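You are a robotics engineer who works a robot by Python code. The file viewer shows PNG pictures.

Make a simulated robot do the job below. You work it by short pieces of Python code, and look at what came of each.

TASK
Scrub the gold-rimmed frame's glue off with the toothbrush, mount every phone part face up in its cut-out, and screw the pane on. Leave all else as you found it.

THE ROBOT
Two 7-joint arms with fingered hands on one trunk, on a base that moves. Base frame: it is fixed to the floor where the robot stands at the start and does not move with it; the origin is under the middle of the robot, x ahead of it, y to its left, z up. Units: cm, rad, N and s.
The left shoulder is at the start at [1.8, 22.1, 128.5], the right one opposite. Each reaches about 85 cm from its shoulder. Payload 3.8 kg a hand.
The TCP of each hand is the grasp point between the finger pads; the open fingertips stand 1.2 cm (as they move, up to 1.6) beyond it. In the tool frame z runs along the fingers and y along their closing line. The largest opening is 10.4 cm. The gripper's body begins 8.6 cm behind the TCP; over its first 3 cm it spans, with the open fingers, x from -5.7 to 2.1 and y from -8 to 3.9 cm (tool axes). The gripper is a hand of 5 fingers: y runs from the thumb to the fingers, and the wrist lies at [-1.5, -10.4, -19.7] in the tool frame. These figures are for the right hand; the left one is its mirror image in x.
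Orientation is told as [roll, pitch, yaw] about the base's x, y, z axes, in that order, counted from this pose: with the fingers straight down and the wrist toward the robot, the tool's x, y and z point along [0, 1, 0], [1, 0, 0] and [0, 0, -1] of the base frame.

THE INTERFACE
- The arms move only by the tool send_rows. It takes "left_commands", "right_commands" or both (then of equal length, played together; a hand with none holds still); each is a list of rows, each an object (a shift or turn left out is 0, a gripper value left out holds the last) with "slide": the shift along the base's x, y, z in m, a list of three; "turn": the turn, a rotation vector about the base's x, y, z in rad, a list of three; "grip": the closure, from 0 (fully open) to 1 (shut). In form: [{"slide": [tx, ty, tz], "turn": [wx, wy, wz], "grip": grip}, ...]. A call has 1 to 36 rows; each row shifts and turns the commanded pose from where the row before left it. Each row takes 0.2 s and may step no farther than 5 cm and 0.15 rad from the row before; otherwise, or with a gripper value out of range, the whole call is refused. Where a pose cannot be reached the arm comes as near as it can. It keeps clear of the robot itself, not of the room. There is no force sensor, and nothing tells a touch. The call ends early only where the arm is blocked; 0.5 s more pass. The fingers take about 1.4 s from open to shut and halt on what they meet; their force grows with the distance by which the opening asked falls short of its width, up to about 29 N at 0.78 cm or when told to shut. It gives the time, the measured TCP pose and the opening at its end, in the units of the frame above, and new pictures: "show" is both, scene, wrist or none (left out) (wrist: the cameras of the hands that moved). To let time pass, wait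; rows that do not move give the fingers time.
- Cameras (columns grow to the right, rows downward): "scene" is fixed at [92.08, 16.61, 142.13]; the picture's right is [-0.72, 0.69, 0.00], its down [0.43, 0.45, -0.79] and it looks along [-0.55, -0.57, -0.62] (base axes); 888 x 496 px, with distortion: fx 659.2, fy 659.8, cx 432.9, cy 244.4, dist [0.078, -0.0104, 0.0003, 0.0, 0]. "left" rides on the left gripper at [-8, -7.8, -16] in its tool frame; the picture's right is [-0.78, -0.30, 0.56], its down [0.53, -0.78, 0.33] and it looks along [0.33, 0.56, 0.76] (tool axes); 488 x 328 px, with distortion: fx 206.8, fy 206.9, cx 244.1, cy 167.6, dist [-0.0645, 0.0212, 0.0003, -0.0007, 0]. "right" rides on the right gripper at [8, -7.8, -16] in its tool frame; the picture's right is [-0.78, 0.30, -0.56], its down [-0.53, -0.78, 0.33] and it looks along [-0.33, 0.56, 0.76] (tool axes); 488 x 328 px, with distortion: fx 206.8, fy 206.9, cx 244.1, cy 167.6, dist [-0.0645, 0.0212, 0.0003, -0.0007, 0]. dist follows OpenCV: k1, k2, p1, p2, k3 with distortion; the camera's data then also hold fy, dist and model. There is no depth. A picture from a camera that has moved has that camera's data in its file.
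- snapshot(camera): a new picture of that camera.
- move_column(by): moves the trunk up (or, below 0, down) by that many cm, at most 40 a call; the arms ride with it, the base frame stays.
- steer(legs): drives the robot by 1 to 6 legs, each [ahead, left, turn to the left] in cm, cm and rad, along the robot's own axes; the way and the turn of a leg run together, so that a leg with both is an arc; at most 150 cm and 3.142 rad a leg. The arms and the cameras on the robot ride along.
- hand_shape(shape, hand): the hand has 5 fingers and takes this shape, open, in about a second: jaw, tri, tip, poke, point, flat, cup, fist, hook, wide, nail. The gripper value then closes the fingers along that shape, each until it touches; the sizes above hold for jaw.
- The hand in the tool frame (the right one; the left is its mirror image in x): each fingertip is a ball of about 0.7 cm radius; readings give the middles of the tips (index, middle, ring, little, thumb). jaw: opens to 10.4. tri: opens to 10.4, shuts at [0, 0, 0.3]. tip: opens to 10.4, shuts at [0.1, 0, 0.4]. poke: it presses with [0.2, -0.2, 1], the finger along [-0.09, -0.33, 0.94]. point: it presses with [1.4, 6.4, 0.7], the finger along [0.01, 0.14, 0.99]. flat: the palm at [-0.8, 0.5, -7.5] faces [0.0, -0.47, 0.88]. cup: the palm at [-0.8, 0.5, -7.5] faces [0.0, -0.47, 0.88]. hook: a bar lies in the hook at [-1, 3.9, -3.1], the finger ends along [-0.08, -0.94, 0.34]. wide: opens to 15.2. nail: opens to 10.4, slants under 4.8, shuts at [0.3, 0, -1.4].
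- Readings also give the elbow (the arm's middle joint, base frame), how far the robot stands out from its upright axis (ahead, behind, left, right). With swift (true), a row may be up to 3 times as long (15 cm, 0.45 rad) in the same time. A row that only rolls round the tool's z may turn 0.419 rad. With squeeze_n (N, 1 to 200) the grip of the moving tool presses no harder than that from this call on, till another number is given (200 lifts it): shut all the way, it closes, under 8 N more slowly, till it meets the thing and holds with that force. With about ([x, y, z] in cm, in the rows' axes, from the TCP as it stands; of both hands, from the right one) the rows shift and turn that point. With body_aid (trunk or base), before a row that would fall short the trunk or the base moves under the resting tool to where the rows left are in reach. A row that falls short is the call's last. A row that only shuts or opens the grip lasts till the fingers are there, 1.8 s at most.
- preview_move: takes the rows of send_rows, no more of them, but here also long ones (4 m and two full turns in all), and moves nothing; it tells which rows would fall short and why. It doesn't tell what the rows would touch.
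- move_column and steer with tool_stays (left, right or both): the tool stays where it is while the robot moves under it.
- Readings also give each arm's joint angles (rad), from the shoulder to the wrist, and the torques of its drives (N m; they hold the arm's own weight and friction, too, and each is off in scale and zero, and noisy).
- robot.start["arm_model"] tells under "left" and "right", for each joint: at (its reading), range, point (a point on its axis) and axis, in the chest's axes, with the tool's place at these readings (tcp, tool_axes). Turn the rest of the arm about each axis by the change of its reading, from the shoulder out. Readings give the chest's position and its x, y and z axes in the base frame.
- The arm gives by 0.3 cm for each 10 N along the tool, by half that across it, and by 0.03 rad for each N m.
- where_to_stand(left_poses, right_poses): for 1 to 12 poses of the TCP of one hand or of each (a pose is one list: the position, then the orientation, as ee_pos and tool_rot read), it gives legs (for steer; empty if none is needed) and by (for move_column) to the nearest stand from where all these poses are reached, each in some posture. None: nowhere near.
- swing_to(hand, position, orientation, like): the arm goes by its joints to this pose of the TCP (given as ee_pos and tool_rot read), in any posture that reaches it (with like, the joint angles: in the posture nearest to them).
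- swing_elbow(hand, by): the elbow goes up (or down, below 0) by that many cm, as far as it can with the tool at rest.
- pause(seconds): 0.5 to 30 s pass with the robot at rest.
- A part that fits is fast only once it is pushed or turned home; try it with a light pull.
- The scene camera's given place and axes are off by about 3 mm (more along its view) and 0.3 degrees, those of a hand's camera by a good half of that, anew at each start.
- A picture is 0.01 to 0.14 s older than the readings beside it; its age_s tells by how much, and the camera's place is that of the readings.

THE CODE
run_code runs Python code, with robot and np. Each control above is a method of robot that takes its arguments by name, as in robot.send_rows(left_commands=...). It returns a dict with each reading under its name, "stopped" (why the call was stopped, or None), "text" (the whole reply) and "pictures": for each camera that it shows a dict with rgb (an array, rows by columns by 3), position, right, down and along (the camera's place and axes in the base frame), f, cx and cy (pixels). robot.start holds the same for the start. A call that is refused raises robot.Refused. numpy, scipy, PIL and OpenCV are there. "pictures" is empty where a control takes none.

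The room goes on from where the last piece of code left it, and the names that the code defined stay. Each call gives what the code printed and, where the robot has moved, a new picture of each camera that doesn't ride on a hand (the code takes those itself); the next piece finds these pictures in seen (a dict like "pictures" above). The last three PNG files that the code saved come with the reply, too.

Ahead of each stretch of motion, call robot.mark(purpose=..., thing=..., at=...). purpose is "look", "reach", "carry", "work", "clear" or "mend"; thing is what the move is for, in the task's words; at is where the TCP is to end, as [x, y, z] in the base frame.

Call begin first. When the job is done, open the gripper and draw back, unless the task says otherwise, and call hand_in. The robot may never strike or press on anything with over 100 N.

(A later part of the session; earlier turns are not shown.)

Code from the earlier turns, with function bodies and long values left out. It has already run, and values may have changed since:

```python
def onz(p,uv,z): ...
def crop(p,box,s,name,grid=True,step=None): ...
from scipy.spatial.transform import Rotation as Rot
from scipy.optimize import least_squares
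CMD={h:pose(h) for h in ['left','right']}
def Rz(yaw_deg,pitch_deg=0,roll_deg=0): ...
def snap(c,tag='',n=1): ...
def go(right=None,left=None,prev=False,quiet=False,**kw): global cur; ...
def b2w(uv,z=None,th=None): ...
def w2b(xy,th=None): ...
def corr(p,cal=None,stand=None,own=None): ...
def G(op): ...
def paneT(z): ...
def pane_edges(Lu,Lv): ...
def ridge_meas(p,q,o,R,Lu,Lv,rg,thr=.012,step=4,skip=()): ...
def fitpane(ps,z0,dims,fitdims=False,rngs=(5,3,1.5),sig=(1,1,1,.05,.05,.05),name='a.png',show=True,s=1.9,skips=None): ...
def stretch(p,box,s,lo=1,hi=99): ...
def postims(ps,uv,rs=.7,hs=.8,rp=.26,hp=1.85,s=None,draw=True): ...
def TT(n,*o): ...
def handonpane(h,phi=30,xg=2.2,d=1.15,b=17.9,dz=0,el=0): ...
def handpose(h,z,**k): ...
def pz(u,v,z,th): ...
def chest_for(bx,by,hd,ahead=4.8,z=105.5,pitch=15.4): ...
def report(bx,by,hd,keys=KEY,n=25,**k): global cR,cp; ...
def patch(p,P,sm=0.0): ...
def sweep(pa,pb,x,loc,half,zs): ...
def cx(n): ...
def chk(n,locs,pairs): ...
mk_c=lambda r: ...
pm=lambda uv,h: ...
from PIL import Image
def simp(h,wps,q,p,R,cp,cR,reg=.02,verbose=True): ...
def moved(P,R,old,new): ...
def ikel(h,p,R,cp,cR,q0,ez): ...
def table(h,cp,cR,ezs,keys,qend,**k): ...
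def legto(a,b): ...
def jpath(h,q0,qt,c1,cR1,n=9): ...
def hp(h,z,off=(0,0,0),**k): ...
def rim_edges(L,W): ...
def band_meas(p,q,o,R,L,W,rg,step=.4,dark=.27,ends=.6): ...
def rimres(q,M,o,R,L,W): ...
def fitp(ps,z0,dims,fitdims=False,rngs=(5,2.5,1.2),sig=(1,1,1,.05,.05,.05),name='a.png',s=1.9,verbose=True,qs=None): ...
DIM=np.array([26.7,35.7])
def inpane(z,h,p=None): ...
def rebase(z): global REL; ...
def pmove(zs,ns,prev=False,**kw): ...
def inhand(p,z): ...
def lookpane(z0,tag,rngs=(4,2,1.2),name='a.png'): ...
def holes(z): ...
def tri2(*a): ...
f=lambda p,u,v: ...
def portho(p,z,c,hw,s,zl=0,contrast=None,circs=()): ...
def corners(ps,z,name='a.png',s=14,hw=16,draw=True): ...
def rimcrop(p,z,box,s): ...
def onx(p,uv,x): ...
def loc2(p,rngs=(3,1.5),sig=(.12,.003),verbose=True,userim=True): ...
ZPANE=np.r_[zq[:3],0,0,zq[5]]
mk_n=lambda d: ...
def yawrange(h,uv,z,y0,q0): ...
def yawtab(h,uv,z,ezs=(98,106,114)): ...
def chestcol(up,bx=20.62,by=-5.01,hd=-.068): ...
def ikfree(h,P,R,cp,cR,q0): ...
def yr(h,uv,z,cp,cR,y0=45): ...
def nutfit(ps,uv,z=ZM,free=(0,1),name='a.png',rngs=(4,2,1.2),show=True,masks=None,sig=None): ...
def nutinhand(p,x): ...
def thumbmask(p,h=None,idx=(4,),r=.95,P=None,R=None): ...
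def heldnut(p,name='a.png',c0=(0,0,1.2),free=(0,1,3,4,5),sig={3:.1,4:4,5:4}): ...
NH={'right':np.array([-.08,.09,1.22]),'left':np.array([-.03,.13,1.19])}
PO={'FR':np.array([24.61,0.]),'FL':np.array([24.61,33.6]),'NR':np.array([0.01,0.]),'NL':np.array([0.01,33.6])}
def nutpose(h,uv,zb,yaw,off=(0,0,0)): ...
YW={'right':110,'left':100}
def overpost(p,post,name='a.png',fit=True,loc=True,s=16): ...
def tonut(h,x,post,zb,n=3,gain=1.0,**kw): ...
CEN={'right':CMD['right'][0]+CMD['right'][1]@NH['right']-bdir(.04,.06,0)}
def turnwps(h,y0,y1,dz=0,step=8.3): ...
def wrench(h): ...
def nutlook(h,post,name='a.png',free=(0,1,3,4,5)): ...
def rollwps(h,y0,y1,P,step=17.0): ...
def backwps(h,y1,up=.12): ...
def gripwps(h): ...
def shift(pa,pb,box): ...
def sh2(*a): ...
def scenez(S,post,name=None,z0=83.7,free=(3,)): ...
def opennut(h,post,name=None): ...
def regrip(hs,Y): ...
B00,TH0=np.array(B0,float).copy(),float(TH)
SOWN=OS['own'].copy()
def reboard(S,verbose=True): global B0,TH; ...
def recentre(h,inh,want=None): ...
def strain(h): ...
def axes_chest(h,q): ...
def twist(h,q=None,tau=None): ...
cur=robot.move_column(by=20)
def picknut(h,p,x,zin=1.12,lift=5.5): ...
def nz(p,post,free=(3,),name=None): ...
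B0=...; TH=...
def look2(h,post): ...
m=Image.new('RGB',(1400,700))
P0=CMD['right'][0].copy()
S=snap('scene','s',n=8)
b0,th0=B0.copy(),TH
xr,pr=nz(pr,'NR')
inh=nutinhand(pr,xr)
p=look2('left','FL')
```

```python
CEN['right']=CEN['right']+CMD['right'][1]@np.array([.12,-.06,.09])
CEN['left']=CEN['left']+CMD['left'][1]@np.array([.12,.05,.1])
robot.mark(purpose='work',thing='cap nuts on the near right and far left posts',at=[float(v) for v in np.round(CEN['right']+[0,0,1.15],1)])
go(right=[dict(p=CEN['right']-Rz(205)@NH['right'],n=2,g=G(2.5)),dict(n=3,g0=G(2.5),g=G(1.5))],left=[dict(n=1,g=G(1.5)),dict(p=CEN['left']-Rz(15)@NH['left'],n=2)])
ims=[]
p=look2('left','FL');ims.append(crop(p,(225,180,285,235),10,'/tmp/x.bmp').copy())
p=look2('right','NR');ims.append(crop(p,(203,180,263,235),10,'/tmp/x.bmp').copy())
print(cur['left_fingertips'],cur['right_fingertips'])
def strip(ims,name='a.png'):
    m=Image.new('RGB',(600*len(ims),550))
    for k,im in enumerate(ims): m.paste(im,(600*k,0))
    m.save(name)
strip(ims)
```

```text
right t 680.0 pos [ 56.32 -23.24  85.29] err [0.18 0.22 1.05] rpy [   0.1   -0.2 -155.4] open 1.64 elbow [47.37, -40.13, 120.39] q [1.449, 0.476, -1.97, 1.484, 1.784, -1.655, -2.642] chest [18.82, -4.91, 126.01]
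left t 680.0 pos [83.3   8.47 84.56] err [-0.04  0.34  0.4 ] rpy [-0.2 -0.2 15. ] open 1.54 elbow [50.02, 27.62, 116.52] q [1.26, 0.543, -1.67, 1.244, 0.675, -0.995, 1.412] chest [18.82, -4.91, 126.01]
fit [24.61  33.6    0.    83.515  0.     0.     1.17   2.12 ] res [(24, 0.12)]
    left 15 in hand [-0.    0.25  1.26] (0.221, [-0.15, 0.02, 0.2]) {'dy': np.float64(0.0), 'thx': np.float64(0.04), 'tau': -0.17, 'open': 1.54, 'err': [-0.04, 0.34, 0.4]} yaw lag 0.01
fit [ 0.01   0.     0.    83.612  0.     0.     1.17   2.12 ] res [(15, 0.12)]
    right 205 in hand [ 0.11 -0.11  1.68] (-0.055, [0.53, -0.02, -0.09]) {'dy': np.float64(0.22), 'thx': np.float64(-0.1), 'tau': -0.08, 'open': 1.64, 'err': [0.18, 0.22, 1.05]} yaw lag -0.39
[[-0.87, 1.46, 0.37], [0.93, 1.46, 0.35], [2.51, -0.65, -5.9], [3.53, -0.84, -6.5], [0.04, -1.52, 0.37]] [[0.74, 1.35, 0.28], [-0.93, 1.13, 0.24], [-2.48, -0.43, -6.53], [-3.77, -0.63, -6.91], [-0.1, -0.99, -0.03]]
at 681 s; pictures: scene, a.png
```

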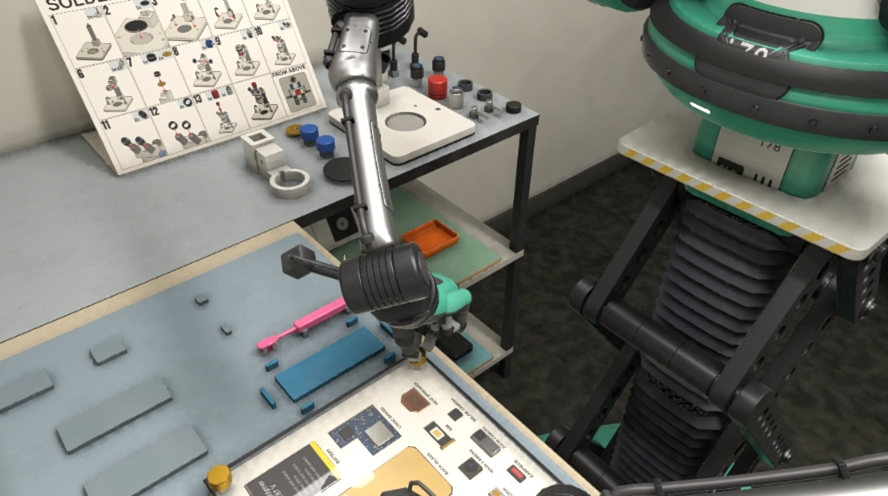

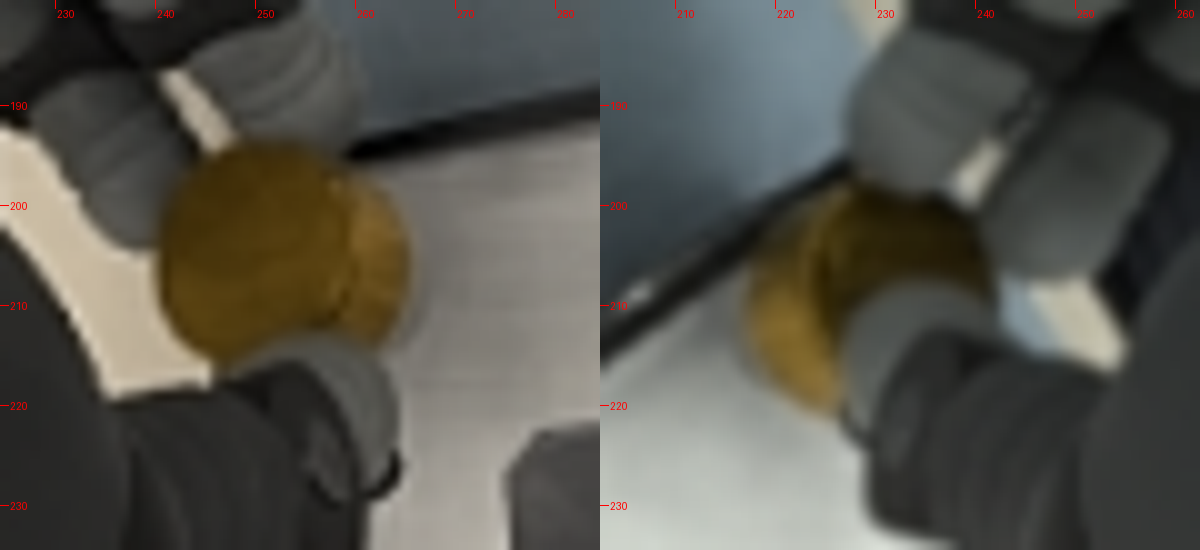

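```python
ims=[]
go(left=turnwps('left',15,-25,dz=0,step=6.7),quiet=True)
p=look2('left','FL');ims.append(crop(p,(225,180,285,235),10,'/tmp/x.bmp').copy());print(cur['left_fingertips'])
strip(ims)
```

```text
fit [24.61  33.6    0.    83.521  0.     0.     1.17   2.12 ] res [(18, 0.14)]
    left -25 in hand [-0.1   0.23  1.32] (0.134, [-0.32, -0.26, 0.25]) {'dy': np.float64(0.01), 'thx': np.float64(0.01), 'tau': -0.04, 'open': 1.21, 'err': [0.11, 0.15, 0.64]} yaw lag 0.02
[[-0.93, 1.47, 0.36], [0.95, 1.46, 0.41], [2.45, -0.58, -6.14], [3.73, -0.63, -6.63], [0.01, -1.28, 0.26]]
at 683 s; pictures: scene, a.png
```

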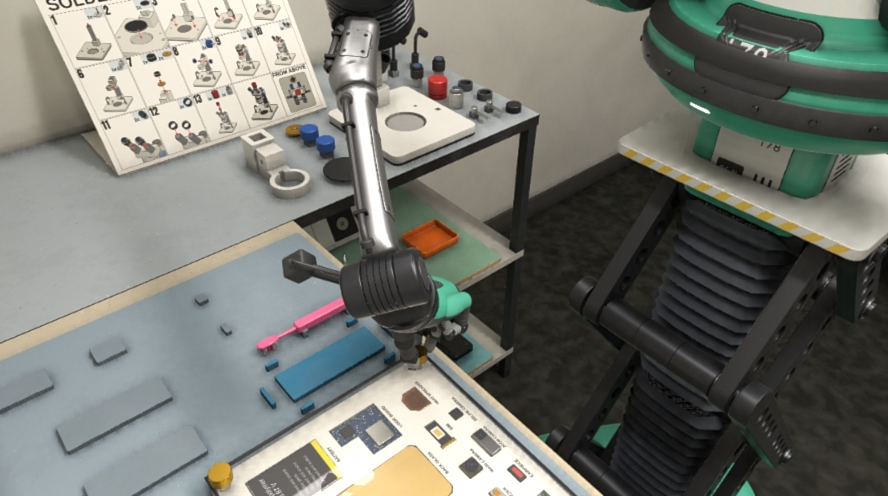

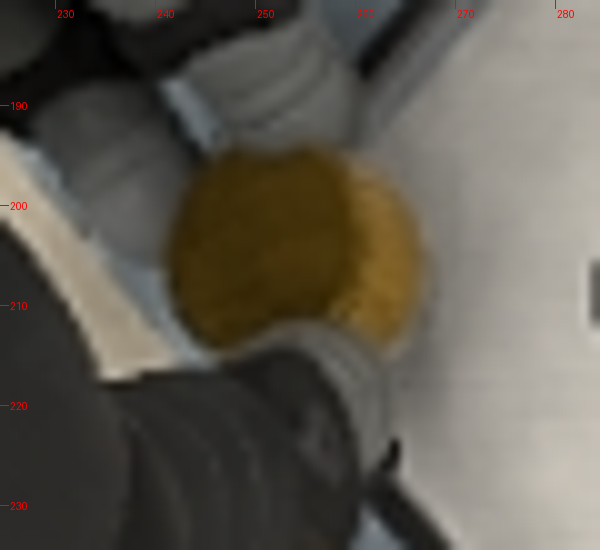

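```python
ims=[]
go(left=turnwps('left',-25,-68,dz=0.03,step=7.2),quiet=True)
p=look2('left','FL');ims.append(crop(p,(225,180,285,235),10,'/tmp/x.bmp').copy());print(cur['left_fingertips'])
p=look2('right','NR');ims.append(crop(p,(203,180,263,235),10,'/tmp/x.bmp').copy());print(cur['right_fingertips'])
strip(ims)
S=snap('scene','s',n=8);b0,th0=B0.copy(),TH;reboard(S);print(B0-b0,np.degrees(TH-th0))
```

```text
fit [24.61  33.6    0.    83.573  0.     0.     1.17   2.12 ] res [(13, 0.1)]
    left -68 in hand [0.04 0.27 1.25] (0.115, [0.13, 0.17, 0.03]) {'dy': np.float64(0.03), 'thx': np.float64(0.03), 'tau': -0.13, 'open': 1.43, 'err': [0.07, 0.21, 0.55]} yaw lag 0.10
[[-0.87, 1.56, 0.41], [0.94, 1.53, 0.37], [2.53, -0.68, -5.64], [3.65, -0.84, -6.28], [0.03, -1.45, 0.32]]
fit [ 0.01   0.     0.    83.621  0.     0.     1.17   2.12 ] res [(9, 0.06)]
    right 205 in hand [0.   0.08 1.71] (-0.035, [1.39, -0.26, -0.0]) {'dy': np.float64(-0.14), 'thx': np.float64(-0.02), 'tau': -0.16, 'open': 1.47, 'err': [0.19, 0.13, 1.13]} yaw lag -0.39
[[0.8, 1.31, 0.39], [-0.88, 1.45, 0.28], [-2.52, -0.6, -6.08], [-3.75, -0.7, -6.77], [-0.02, -1.12, 0.13]]
board 180 58 res 0.09 shift [-0.2  -0.18] turn deg -0.59
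[-0.082  0.009] -0.4566777474528197
at 685 s; pictures: scene, a.png
```

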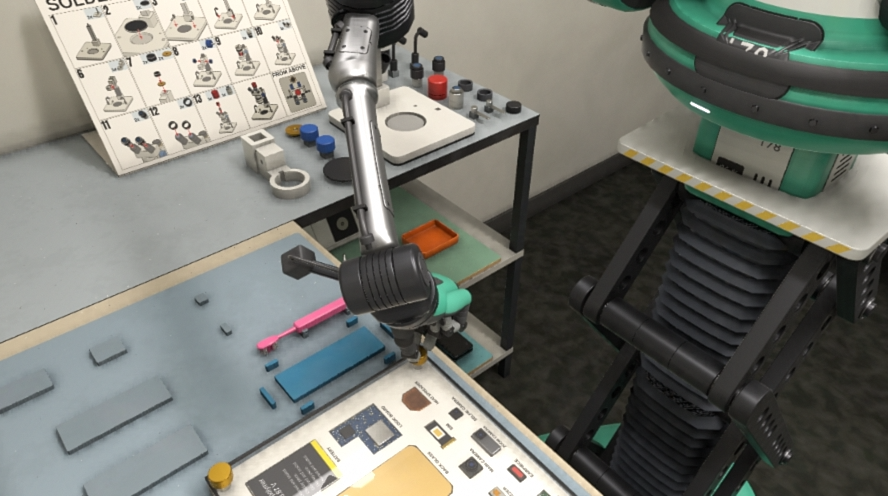

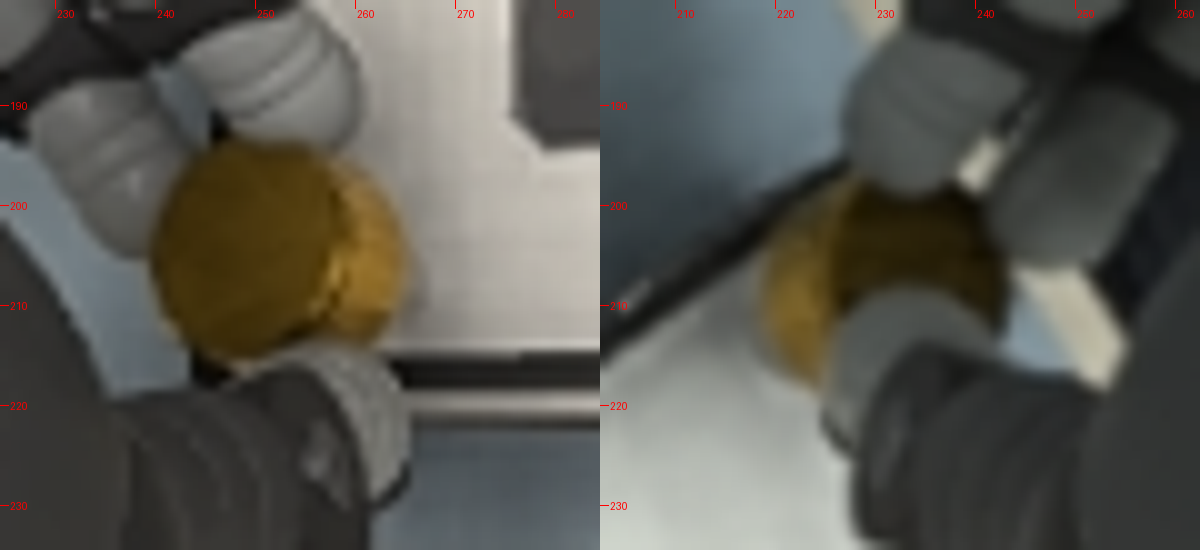

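```python
P0=CMD['right'][0].copy()
CEN['right']=np.r_[b2w(PO['NR'],0)[:2]+[-.22,-.1],83.6-.5]
Pr=CEN['right']+[0,0,NH['right'][2]+.35]
wr=[dict(p=P0+[0,0,.6],n=3,g0=G(1.5),g=G(3.4)),dict(p=Pr,n=1)]+rollwps('right',205,140,Pr)+[dict(p=CEN['right']-Rz(140)@NH['right'],n=2,g0=G(3.4),g=G(2.8))];YW['right']=140
CEN['left']=np.r_[b2w(PO['FL'],0)[:2]+[0.03,-.18],CEN['left'][2]+.1]
wl=backwps('left',65);wl[0]['g0']=G(1.5);wl[0]['n']=3;wl[-1]['g']=G(2.6)
go(right=wr,left=wl)
S=snap('scene','NR open',n=8);b0,th0=B0.copy(),TH;reboard(S);print(B0-b0,np.degrees(TH-th0))
pl=snap('left','FL open',n=12);xl,pl=nz(pl,'FL',name='a.png');print(nutinhand(pl,xl),pl['own'])
pr=snap('right','NR open',n=8);xr,pr=nz(pr,'NR',name='b.png');print(nutinhand(pr,xr),pr['own'],cur['right_fingertips'])
xs=scenez(S,'NR','c.png')
```

```text
right t 689.0 pos [ 56.36 -23.37  84.74] err [0.26 0.15 0.49] rpy [  0.4  -0.6 139.6] open 2.76 elbow [42.15, -46.98, 119.21] q [1.351, 0.759, -1.843, 1.517, 2.07, -1.283, -1.937] chest [18.81, -5.05, 126.14]
left t 689.0 pos [83.63  8.   84.66] err [0.11 0.12 0.37] rpy [-0.3  0.3 65.1] open 2.67 elbow [51.3, 16.54, 113.83] q [1.164, 0.147, -1.389, 0.721, 0.564, -1.485, 1.901] chest [18.81, -5.05, 126.14]
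board 155 39 res 0.12 shift [-0.21 -0.22] turn deg -0.43
[-0.005 -0.035] 0.16114777141308353
fit [24.61 33.6   0.   83.51  0.    0.    1.17  2.12] res [(14, 0.12)]
[0.22 0.08 1.2 ] [-0.064 -0.074  0.058  0.     0.     0.001]
fit [ 0.01  0.    0.   83.68  0.    0.    1.17  2.12] res [(22, 0.11)]
[ 0.04 -0.01  1.01] [-0.084 -0.085 -0.079  0.     0.    -0.002] [[0.82, 2.13, 0.37], [-0.87, 2.1, 0.41], [-2.41, -0.68, -5.61], [-3.53, -0.79, -6.16], [-0.01, -2.22, 0.27]]
loc scene 155 39 res 0.11 0.16 [-0.03 -0.02  0.01] [ 0.01 -0.   -0.01]
fit [ 0.01   0.     0.    83.625  0.     0.     1.17   2.12 ] res [(15, 0.04)]
at 689 s; pictures: scene, a.png, b.png, c.png
```

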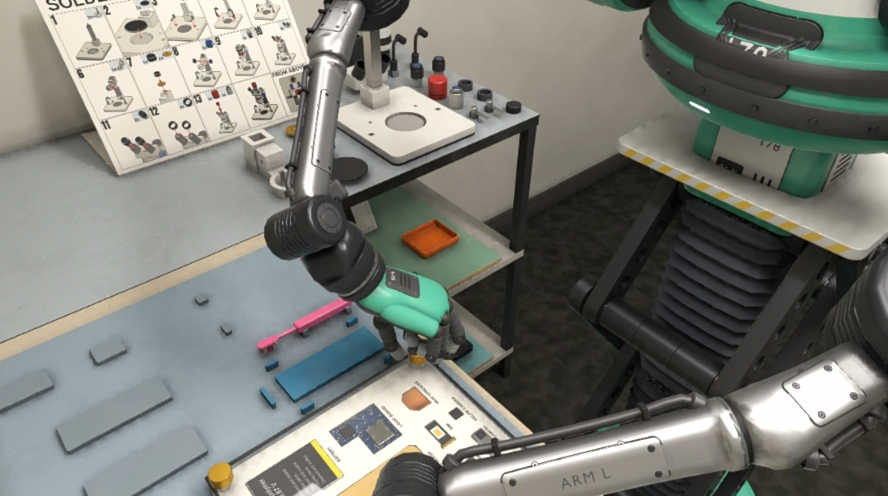

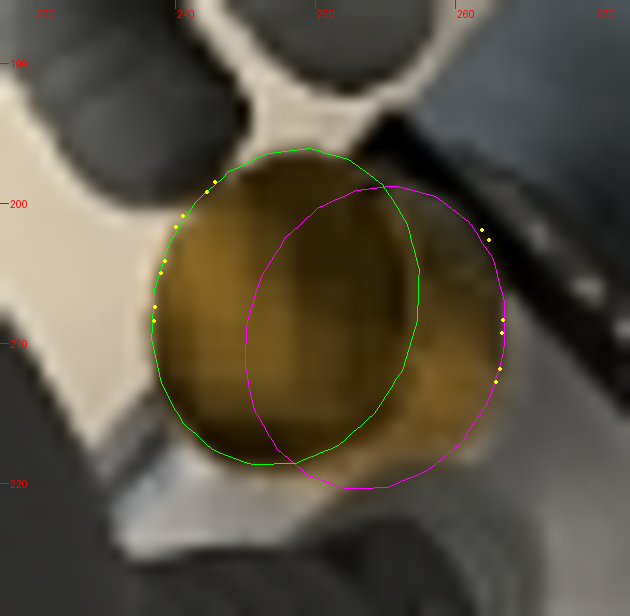

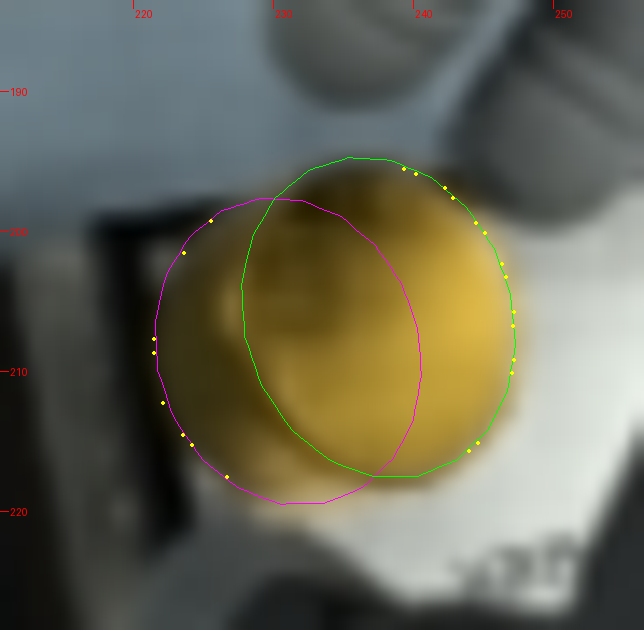

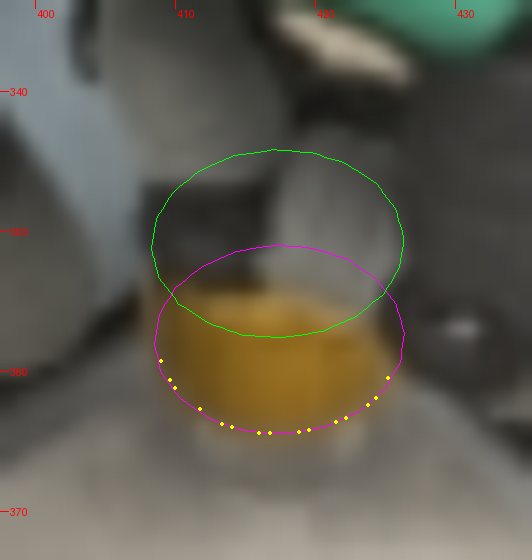

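```python
CEN['left']=CEN['left']+CMD['left'][1]@np.array([.18,0,.08])
CEN['right']=CEN['right']+CMD['right'][1]@np.array([.03,-.02,0])
go(right=[dict(p=CEN['right']-Rz(140)@NH['right'],n=2,g=G(2.4)),dict(g=1.0,n=1)],left=[dict(p=CEN['left']-Rz(65)@NH['left'],n=2),dict(g=1.0,n=1)],quiet=True)
for h in ('right','left'): print(h,twist(h),strain(h),cur[h+'_fingertips'])
go(right=turnwps('right',140,70,dz=0.05,step=7.8),quiet=True)
ims=[]
p=look2('left','FL');ims.append(crop(p,(225,180,285,235),10,'/tmp/x.bmp').copy());print(cur['left_fingertips'])
p=look2('right','NR');ims.append(crop(p,(203,180,263,235),10,'/tmp/x.bmp').copy());print(cur['right_fingertips'])
strip(ims)
```

```text
right (-0.064, [1.07, 0.09, -0.19]) {'dy': np.float64(-0.2), 'thx': np.float64(0.09), 'tau': -0.1, 'open': 0.45, 'err': [0.13, 0.45, 1.37]} [[0.87, 0.62, 0.45], [-0.83, 0.82, 0.58], [-2.41, -0.68, -5.61], [-3.53, -0.79, -6.16], [0.09, -1.07, 0.27]]
left (0.091, [-0.33, -0.85, 0.52]) {'dy': np.float64(0.54), 'thx': np.float64(0.08), 'tau': 0.1, 'open': 0.64, 'err': [-0.14, 0.35, 0.59]} [[-0.9, 1.5, 0.54], [0.97, 0.96, 0.5], [2.46, -0.6, -5.51], [3.64, -0.84, -6.09], [0.08, -1.57, 0.42]]
few edges
fit [24.61  33.6    0.    83.784  0.     0.     1.17   2.12 ] res [(2, 0.09)]
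    left 65 in hand [0.11 0.17 0.65] (0.109, [-0.6, -0.17, 0.15]) {'dy': np.float64(0.12), 'thx': np.float64(0.0), 'tau': -0.02, 'open': 0.0, 'err': [0.1, 0.28, 0.33]} yaw lag 0.09
[[-0.88, 0.14, 0.23], [0.88, 0.02, 0.31], [2.5, -0.68, -6.05], [3.51, -0.82, -6.75], [0.0, 0.05, 0.15]]
fit [ 0.01   0.     0.    83.795  0.     0.     1.17   2.12 ] res [(1, 0.06)]
    right 70 in hand [ 0.44 -0.79  1.68] (-0.112, [1.87, 0.46, -0.5]) {'dy': np.float64(-0.42), 'thx': np.float64(-0.05), 'tau': -0.12, 'open': 0.0, 'err': [0.69, 0.31, 1.44]} yaw lag -0.50
[[0.69, -0.18, 0.17], [-0.91, 0.24, 0.27], [-2.42, -0.44, -6.67], [-3.7, -0.5, -6.96], [-0.05, 0.35, -0.02]]
at 693 s; pictures: scene, a.png
```

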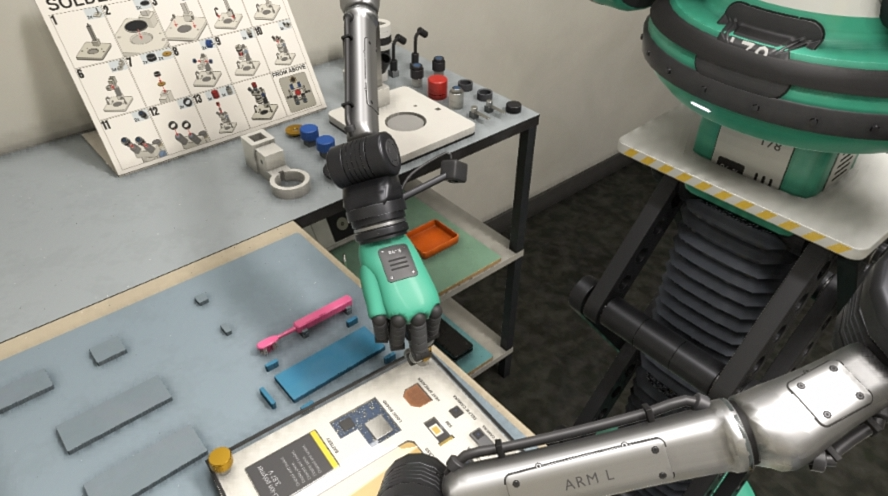

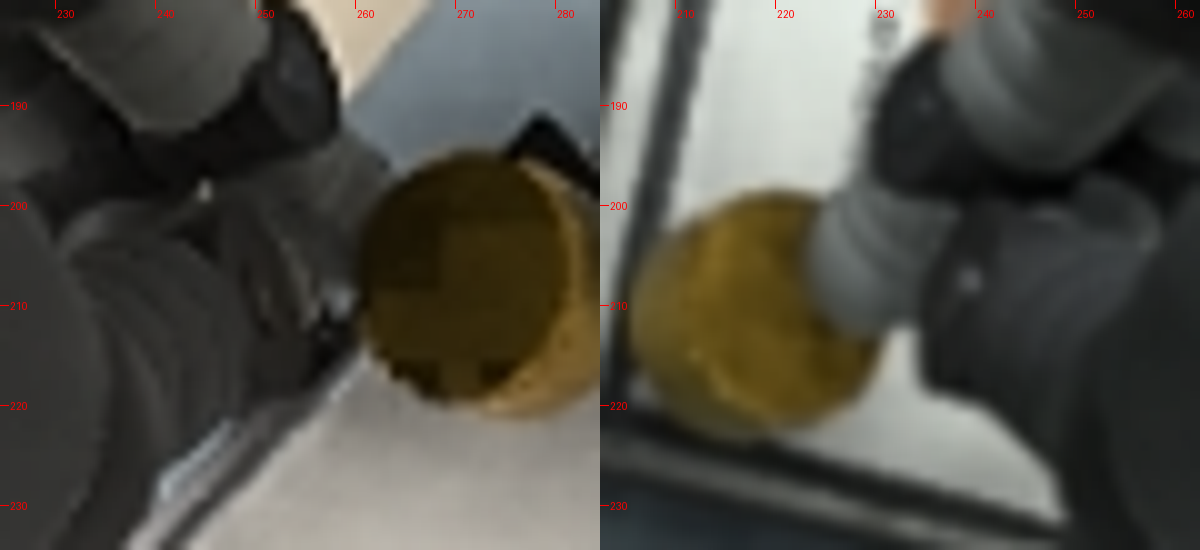

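```python
robot.mark(purpose='mend',thing='cap nuts',at=[float(v) for v in np.round(CMD['right'][0]+[0,0,3],1)])
go(right=[dict(p=CMD['right'][0]+[0,0,2.0],n=3),dict(p=CMD['right'][0]+[0,0,2.6],n=3,g0=G(.3),g=G(3.6))],left=[dict(p=CMD['left'][0]+[0,0,2.0],n=3),dict(p=CMD['left'][0]+[0,0,2.6],n=3,g0=G(.3),g=G(3.6))])
S=snap('scene','s',n=8);pl=snap('left','FL hover',n=6);pr=snap('right','NR hover',n=6)
m=Image.new('RGB',(1852,656))
m.paste(Image.fromarray(pl['rgb']).resize((976,656),Image.BICUBIC).crop((50,0,976,656)),(0,0));m.paste(Image.fromarray(pr['rgb']).resize((976,656),Image.BICUBIC).crop((0,0,926,656)),(926,0));m.save('a.png')
crop(S,(180,330,560,496),4,'b.png')
```

```text
right t 695.4 pos [ 56.35 -23.49  87.43] err [0.3  0.05 0.53] rpy [ 0.  -0.6 69.7] open 3.57 elbow [33.17, -54.24, 122.53] q [1.491, 1.164, -2.019, 2.018, 1.693, -0.51, -0.661] chest [19.08, -5.18, 126.13]
left t 695.4 pos [83.35  8.16 87.12] err [-0.    0.21  0.31] rpy [-0.3  0.3 65.1] open 3.59 elbow [51.9, 18.14, 114.99] q [1.208, 0.22, -1.419, 0.862, 0.614, -1.562, 1.925] chest [19.08, -5.18, 126.13]
at 695 s; pictures: scene, a.png, b.png
```

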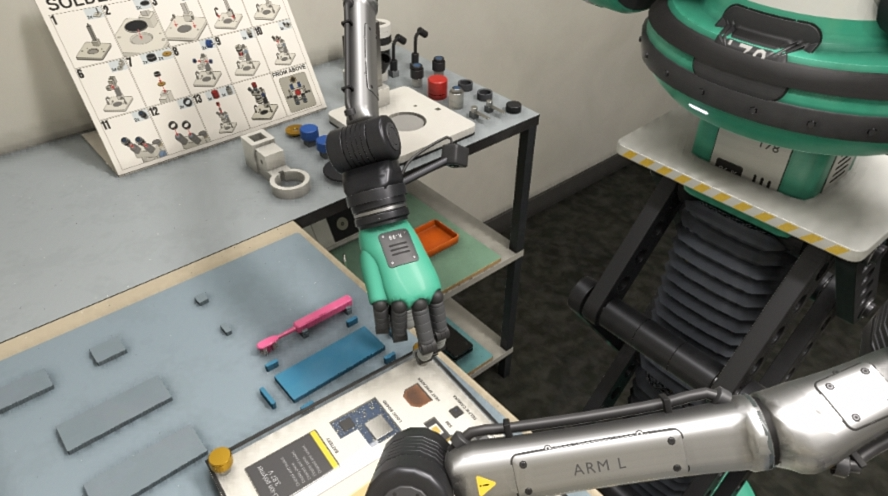

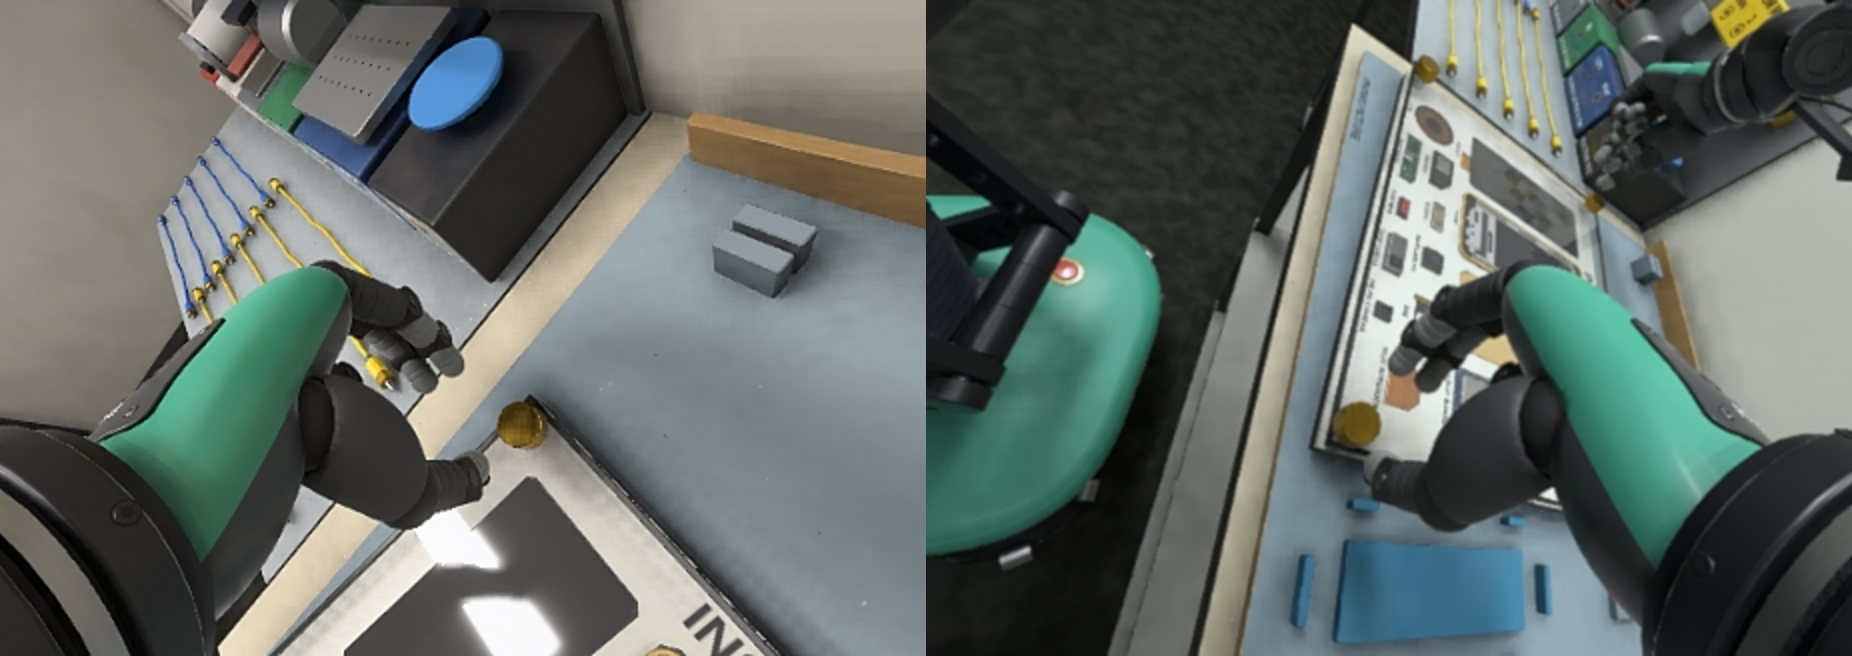

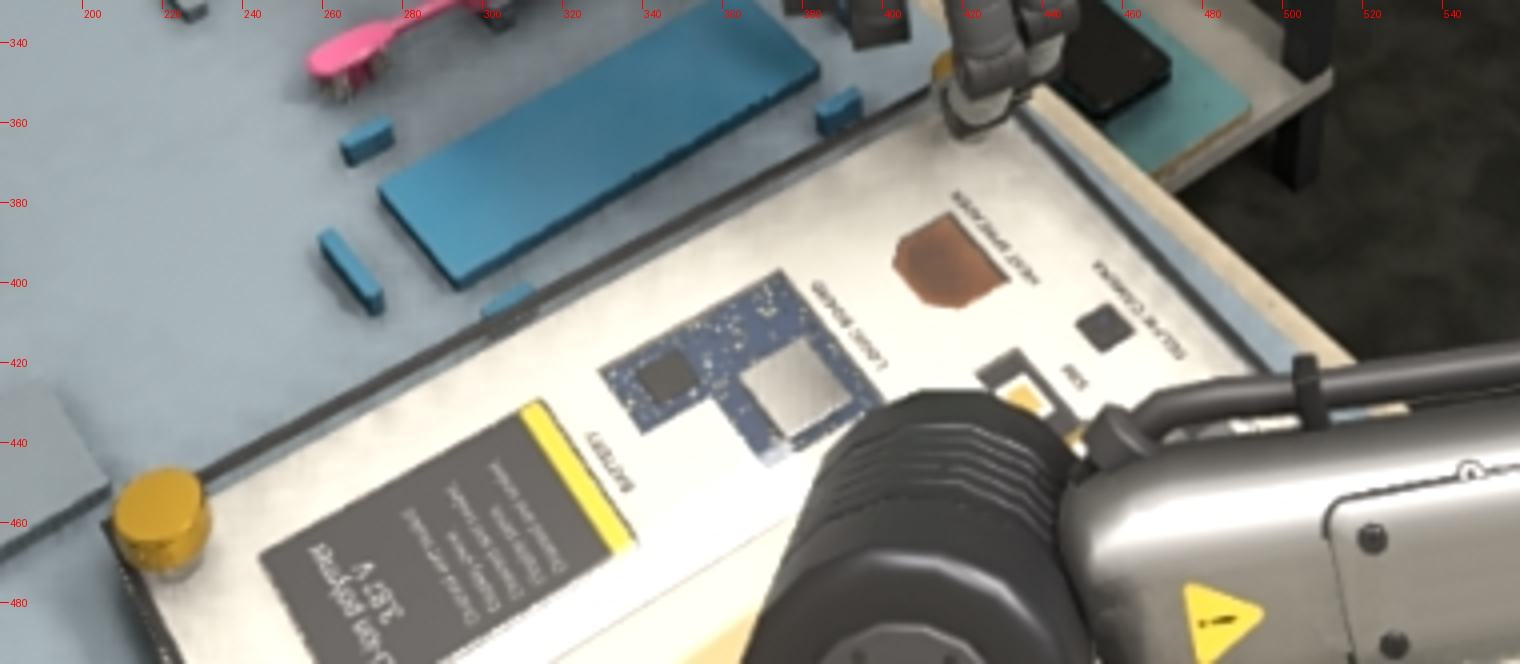

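```python
S['own']=SOWN.copy()
pts=np.array([onz(corr(S),np.array([[220,459.3]]),84.15)[:2],onz(corr(pl),np.array([[286,212.5]]),84.15)[:2],onz(corr(pr),np.array([[215.5,211.8]]),84.15)[:2]])
ref=np.array([PO['FR'],PO['FL'],PO['NR']]);print(pts)
def rs(w): 
    c,s=np.cos(w[2]),np.sin(w[2]);return (ref@np.array([[c,s],[-s,c]])+w[:2]-pts).ravel()
so=least_squares(rs,np.r_[B0,TH]);print(so.x[:2]-B00,np.degrees(so.x[2]-TH0),np.round(so.fun,2))
B0,TH=so.x[:2].copy(),float(so.x[2]);reboard(S)
print('centre shift',np.round(b2w([12.3,16.8],0)[:2]-(B00+Rot.from_rotvec([0,0,TH0]).apply([12.3,16.8,0])[:2]),2))
xl,pl=nz(pl,'FL',name='a.png');print(nutinhand(pl,xl),pl['own'])
xr,pr=nz(pr,'NR',name='b.png');print(nutinhand(pr,xr),pr['own'])
x=nutfit([S],PO['FR'],83.6,free=(3,),show=False,rngs=(2.5,1.5,1))
```

```text
[[ 79.954 -26.944]
 [ 84.785   6.229]
 [ 55.853 -23.429]]
[-0.807 -0.264] -4.143698351949393 [ 0.1  -0.02  0.05  0.06 -0.15 -0.04]
board 139 34 res 0.09 shift [-0.92 -0.22] turn deg -4.26
centre shift [ 0.22 -1.26]
fit [24.61  33.6    0.    83.612  0.     0.     1.17   2.12 ] res [(16, 0.11)]
[-2.04 -1.04  3.58] [-0.016 -0.005  0.055 -0.     0.    -0.001]
fit [ 0.01   0.     0.    83.689  0.     0.     1.17   2.12 ] res [(26, 0.1)]
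[ 0.69 -0.33  3.68] [-0.066  0.085 -0.142  0.001 -0.001 -0.002]
fit [24.61   0.     0.    83.514  0.     0.     1.17   2.12 ] res [(40, 0.09)]
at 695 s; pictures: a.png, b.png
```

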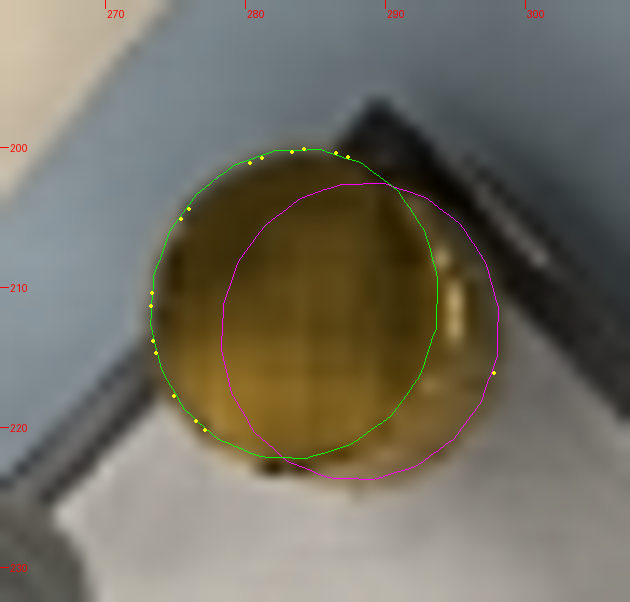

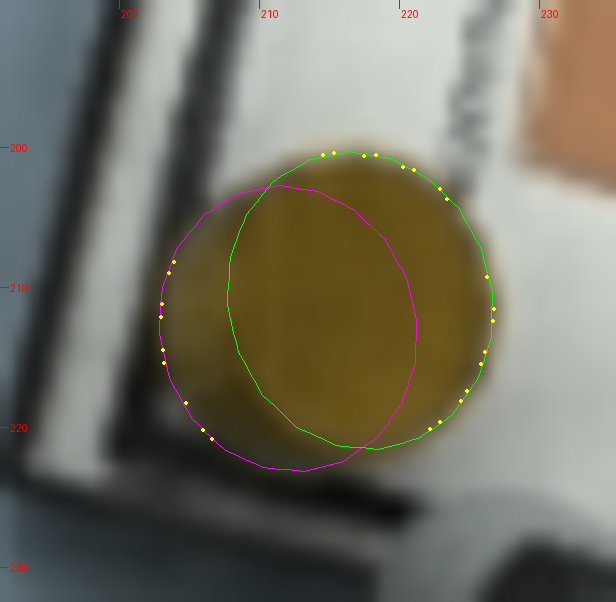

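```python
print(DIM,ZPANE,np.degrees(TH))
inh=nutinhand(pr,np.r_[PO['NR'],0,83.62,0,0,1.17,2.12]);P,R=CMD['right']
c=P+R@inh;print(c,b2w(PO['NR'],83.62))
NH['right']=np.array([0,.05,1.15])
CEN['right']=c.copy()
Pr=CEN['right']-Rz(100)@NH['right']
robot.mark(purpose='reach',thing='cap nut on the near right post',at=[float(v) for v in np.round(Pr,1)])
go(right=[dict(p=Pr+[0,0,1.6],R=Rz(100),n=4),dict(p=Pr+[0,0,.05],n=3,g0=G(3.6),g=G(2.9))]);YW['right']=100;CEN['right']+=[0,0,.05]
pr=snap('right','NR open',n=8);xr,pr=nz(pr,'NR',name='b.png');print(nutinhand(pr,xr),pr['own'],cur['right_fingertips'],wrench('right')[0])
crop(pr,(190,165,280,245),9,'a.png')
```

```text
[26.7 35.7] [12.375 16.753 83.451  0.     0.    -0.001] -8.298845019288436
[ 55.291 -23.614  83.15 ] [ 55.586 -23.418  83.62 ]
right t 697.2 pos [ 55.63 -23.5   84.95] err [0.33 0.16 0.6 ] rpy [ 0.3 -0.4 99.4] open 2.81 elbow [36.45, -51.85, 120.34] q [1.367, 1.016, -1.904, 1.782, 2.054, -0.817, -1.407] chest [19.01, -4.99, 126.19]
fit [ 0.01   0.     0.    83.725  0.     0.     1.17   2.12 ] res [(21, 0.1)]
[0.02 0.08 1.08] [-0.01   0.035 -0.059  0.003 -0.003 -0.002] [[0.89, 2.15, 0.39], [-0.88, 2.2, 0.46], [-2.52, -0.8, -5.48], [-3.63, -0.81, -6.2], [0.03, -2.2, 0.26]] [10.01, 1.04, 7.09, 2.07, 0.47, 0.21, 0.06]
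at 697 s; pictures: scene, b.png, a.png
```

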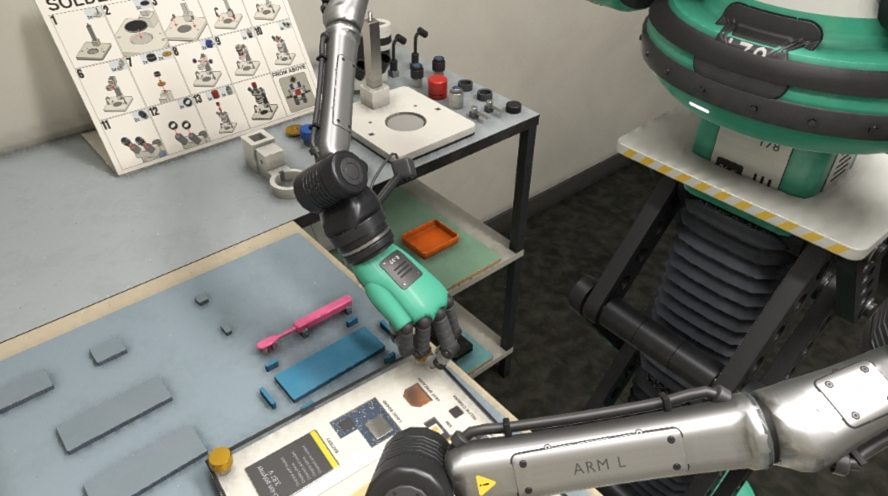

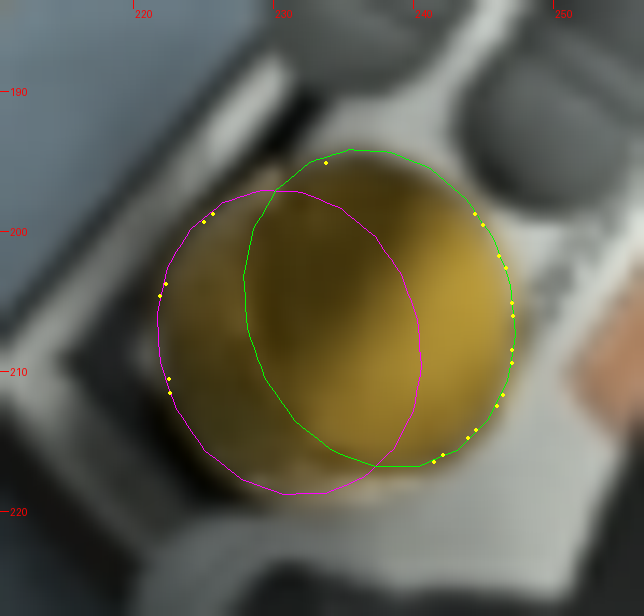

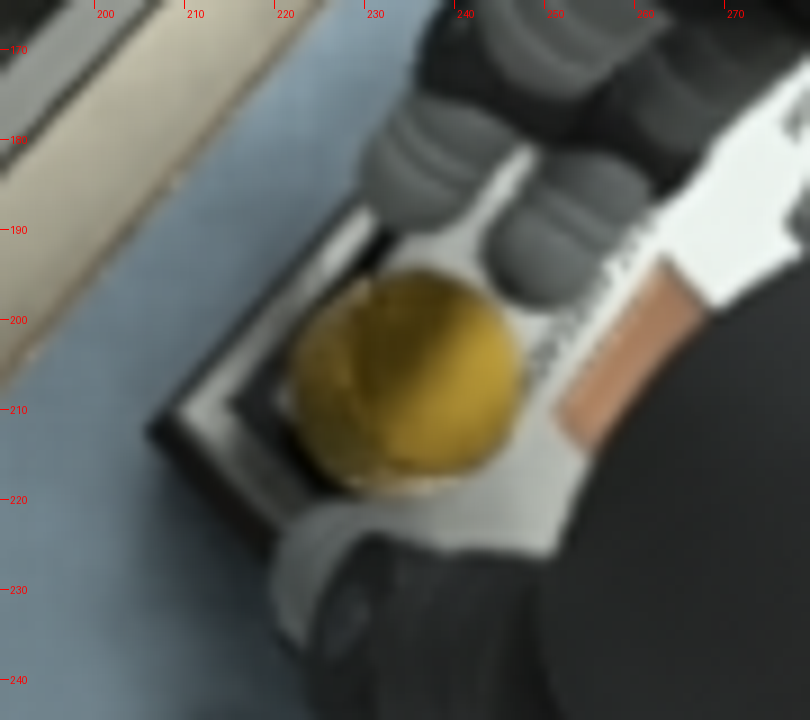

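```python
CEN['right']+=[0,0,-.15]
go(right=[dict(p=CEN['right']-Rz(100)@NH['right'],n=2,g0=G(2.9),g=G(2.4))])
go(right=[dict(g=1.0,n=1)],squeeze_n=7)
p=look2('right','NR');strip([crop(p,(203,180,263,235),10,'/tmp/x.bmp').copy()]);print(cur['right_fingertips'])
```

```text
right t 698.0 pos [ 55.61 -23.51  84.84] err [0.31 0.15 0.64] rpy [ 0.3 -0.4 99.4] open 2.28 elbow [36.83, -51.77, 120.66] q [1.363, 1.014, -1.904, 1.778, 2.054, -0.813, -1.408] chest [19.01, -4.99, 126.19]
right t 699.1 pos [ 55.59 -23.49  84.89] err [0.29 0.17 0.69] rpy [ 0.2 -0.4 99.4] open 0.68 elbow [36.72, -51.98, 120.76] q [1.363, 1.014, -1.902, 1.778, 2.054, -0.815, -1.408] chest [18.98, -4.96, 126.19]
fit [ 0.01   0.     0.    83.714  0.     0.     1.17   2.12 ] res [(13, 0.13)]
    right 100 in hand [0.   0.05 0.99] (-0.043, [-0.48, -0.25, 0.13]) {'dy': np.float64(-0.13), 'thx': np.float64(-0.05), 'tau': -0.05, 'open': 0.68, 'err': [0.29, 0.17, 0.69]} yaw lag -0.59
[[0.93, 1.01, 0.49], [-0.96, 1.14, 0.5], [-2.53, -0.71, -5.79], [-3.61, -0.83, -6.34], [-0.05, -1.17, 0.32]]
at 699 s; pictures: scene, a.png
```

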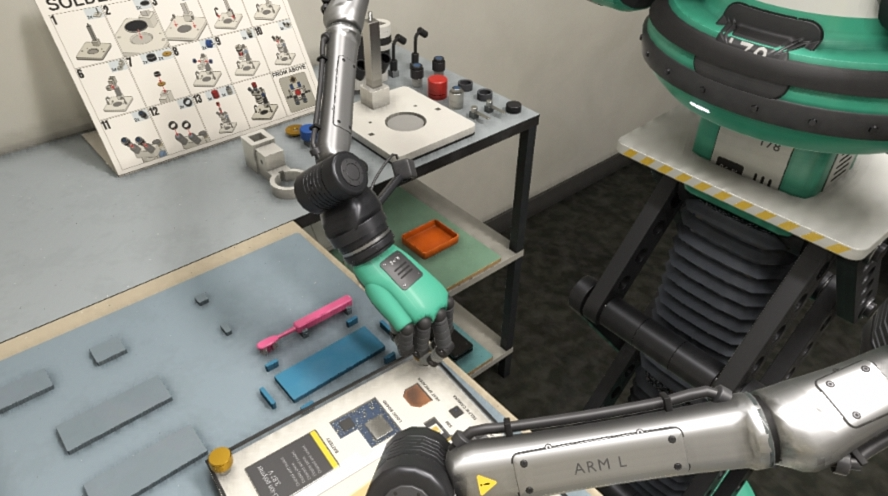

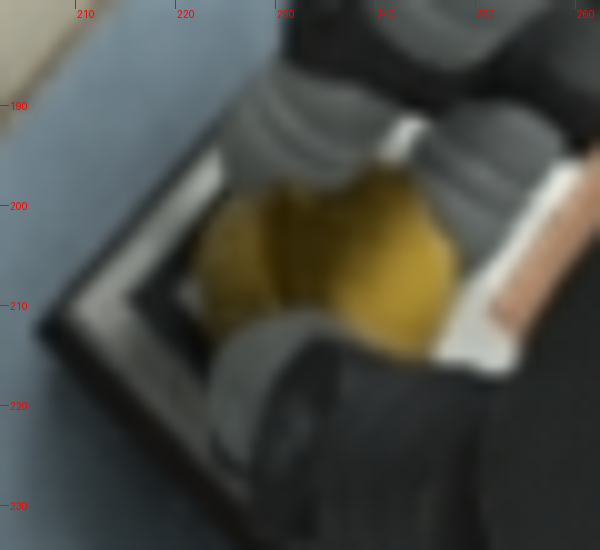

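```python
robot.mark(purpose='work',thing='cap nut on the near right post',at=[float(v) for v in np.round(CEN['right']+[0,0,1.15],1)])
go(right=turnwps('right',100,40,dz=0.03,step=7.5))
p=look2('right','NR');strip([crop(p,(203,180,263,235),10,'/tmp/x.bmp').copy()]);print(cur['right_fingertips'])
```

```text
right t 701.3 pos [ 55.57 -23.48  84.76] err [0.32 0.17 0.53] rpy [ 0.3 -0.5 39.6] open 0.6 elbow [30.84, -54.2, 120.52] q [1.236, 1.215, -1.892, 2.152, 0.644, -0.511, 0.618] chest [18.98, -4.97, 126.14]
fit [ 0.01  0.    0.   83.65  0.    0.    1.17  2.12] res [(10, 0.12)]
    right 40 in hand [0.02 0.09 1.1 ] (-0.02, [-0.67, -0.36, 0.22]) {'dy': np.float64(-0.26), 'thx': np.float64(-0.05), 'tau': -0.04, 'open': 0.6, 'err': [0.32, 0.17, 0.53]} yaw lag -0.41
[[0.98, 0.88, 0.42], [-0.96, 1.14, 0.5], [-2.38, -0.45, -6.63], [-3.71, -0.59, -7.03], [-0.05, -1.17, 0.32]]
at 701 s; pictures: scene, a.png
```

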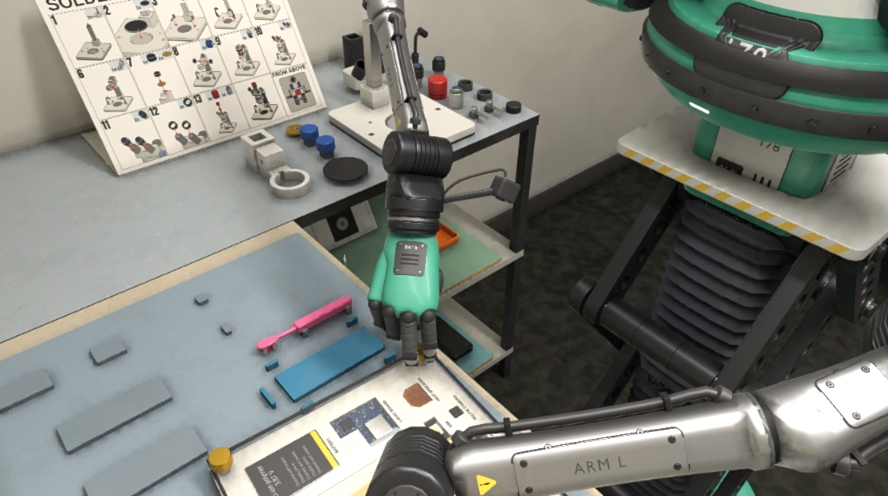

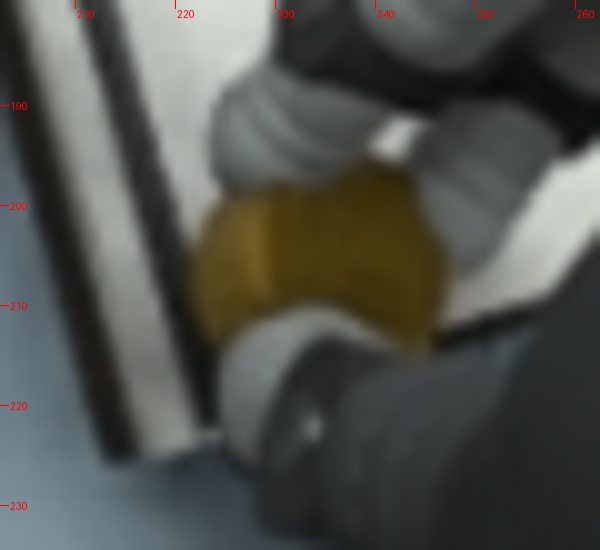

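```python
go(right=turnwps('right',40,-25,dz=0.0,step=7.3))
p=look2('right','NR');strip([crop(p,(203,180,263,235),10,'/tmp/x.bmp').copy()]);print(cur['right_fingertips'])
S=snap('scene','NR +125',n=8);b0,th0=B0.copy(),TH;reboard(S);print(B0-b0,np.degrees(TH-th0));xs=scenez(S,'NR','b.png');xs=scenez(S,'FR')
```

```text
right t 703.5 pos [ 55.56 -23.58  84.88] err [0.31 0.01 0.65] rpy [  0.1  -0.3 -25.5] open 0.36 elbow [35.28, -50.31, 113.59] q [0.948, 0.944, -1.649, 2.229, 0.227, -1.504, 1.855] chest [19.04, -5.1, 125.9]
fit [ 0.01   0.     0.    83.682  0.     0.     1.17   2.12 ] res [(14, 0.09)]
    right -25 in hand [ 0.13 -0.09  1.17] (-0.053, [-0.55, 0.16, -0.09]) {'dy': np.float64(-0.11), 'thx': np.float64(-0.28), 'tau': 0.02, 'open': 0.36, 'err': [0.31, 0.01, 0.65]} yaw lag -0.50
[[0.98, 0.88, 0.42], [-0.79, 0.99, 0.45], [-2.47, -0.29, -6.57], [-3.65, -0.66, -6.99], [-0.28, -1.19, 0.32]]
board 130 23 res 0.10 shift [-0.93 -0.22] turn deg -4.21
[-0.002 -0.006] 0.051290539453419055
loc scene 130 22 res 0.08 0.45 [-0.04 -0.02 -0.02] [-0. -0. -0.]
fit [ 0.01   0.     0.    83.606  0.     0.     1.17   2.12 ] res [(6, 0.14)]
loc scene 130 22 res 0.08 0.45 [-0.04 -0.02 -0.02] [-0. -0. -0.]
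fit [24.61  0.    0.   83.52  0.    0.    1.17  2.12] res [(39, 0.1)]
at 704 s; pictures: scene, a.png, b.png
```

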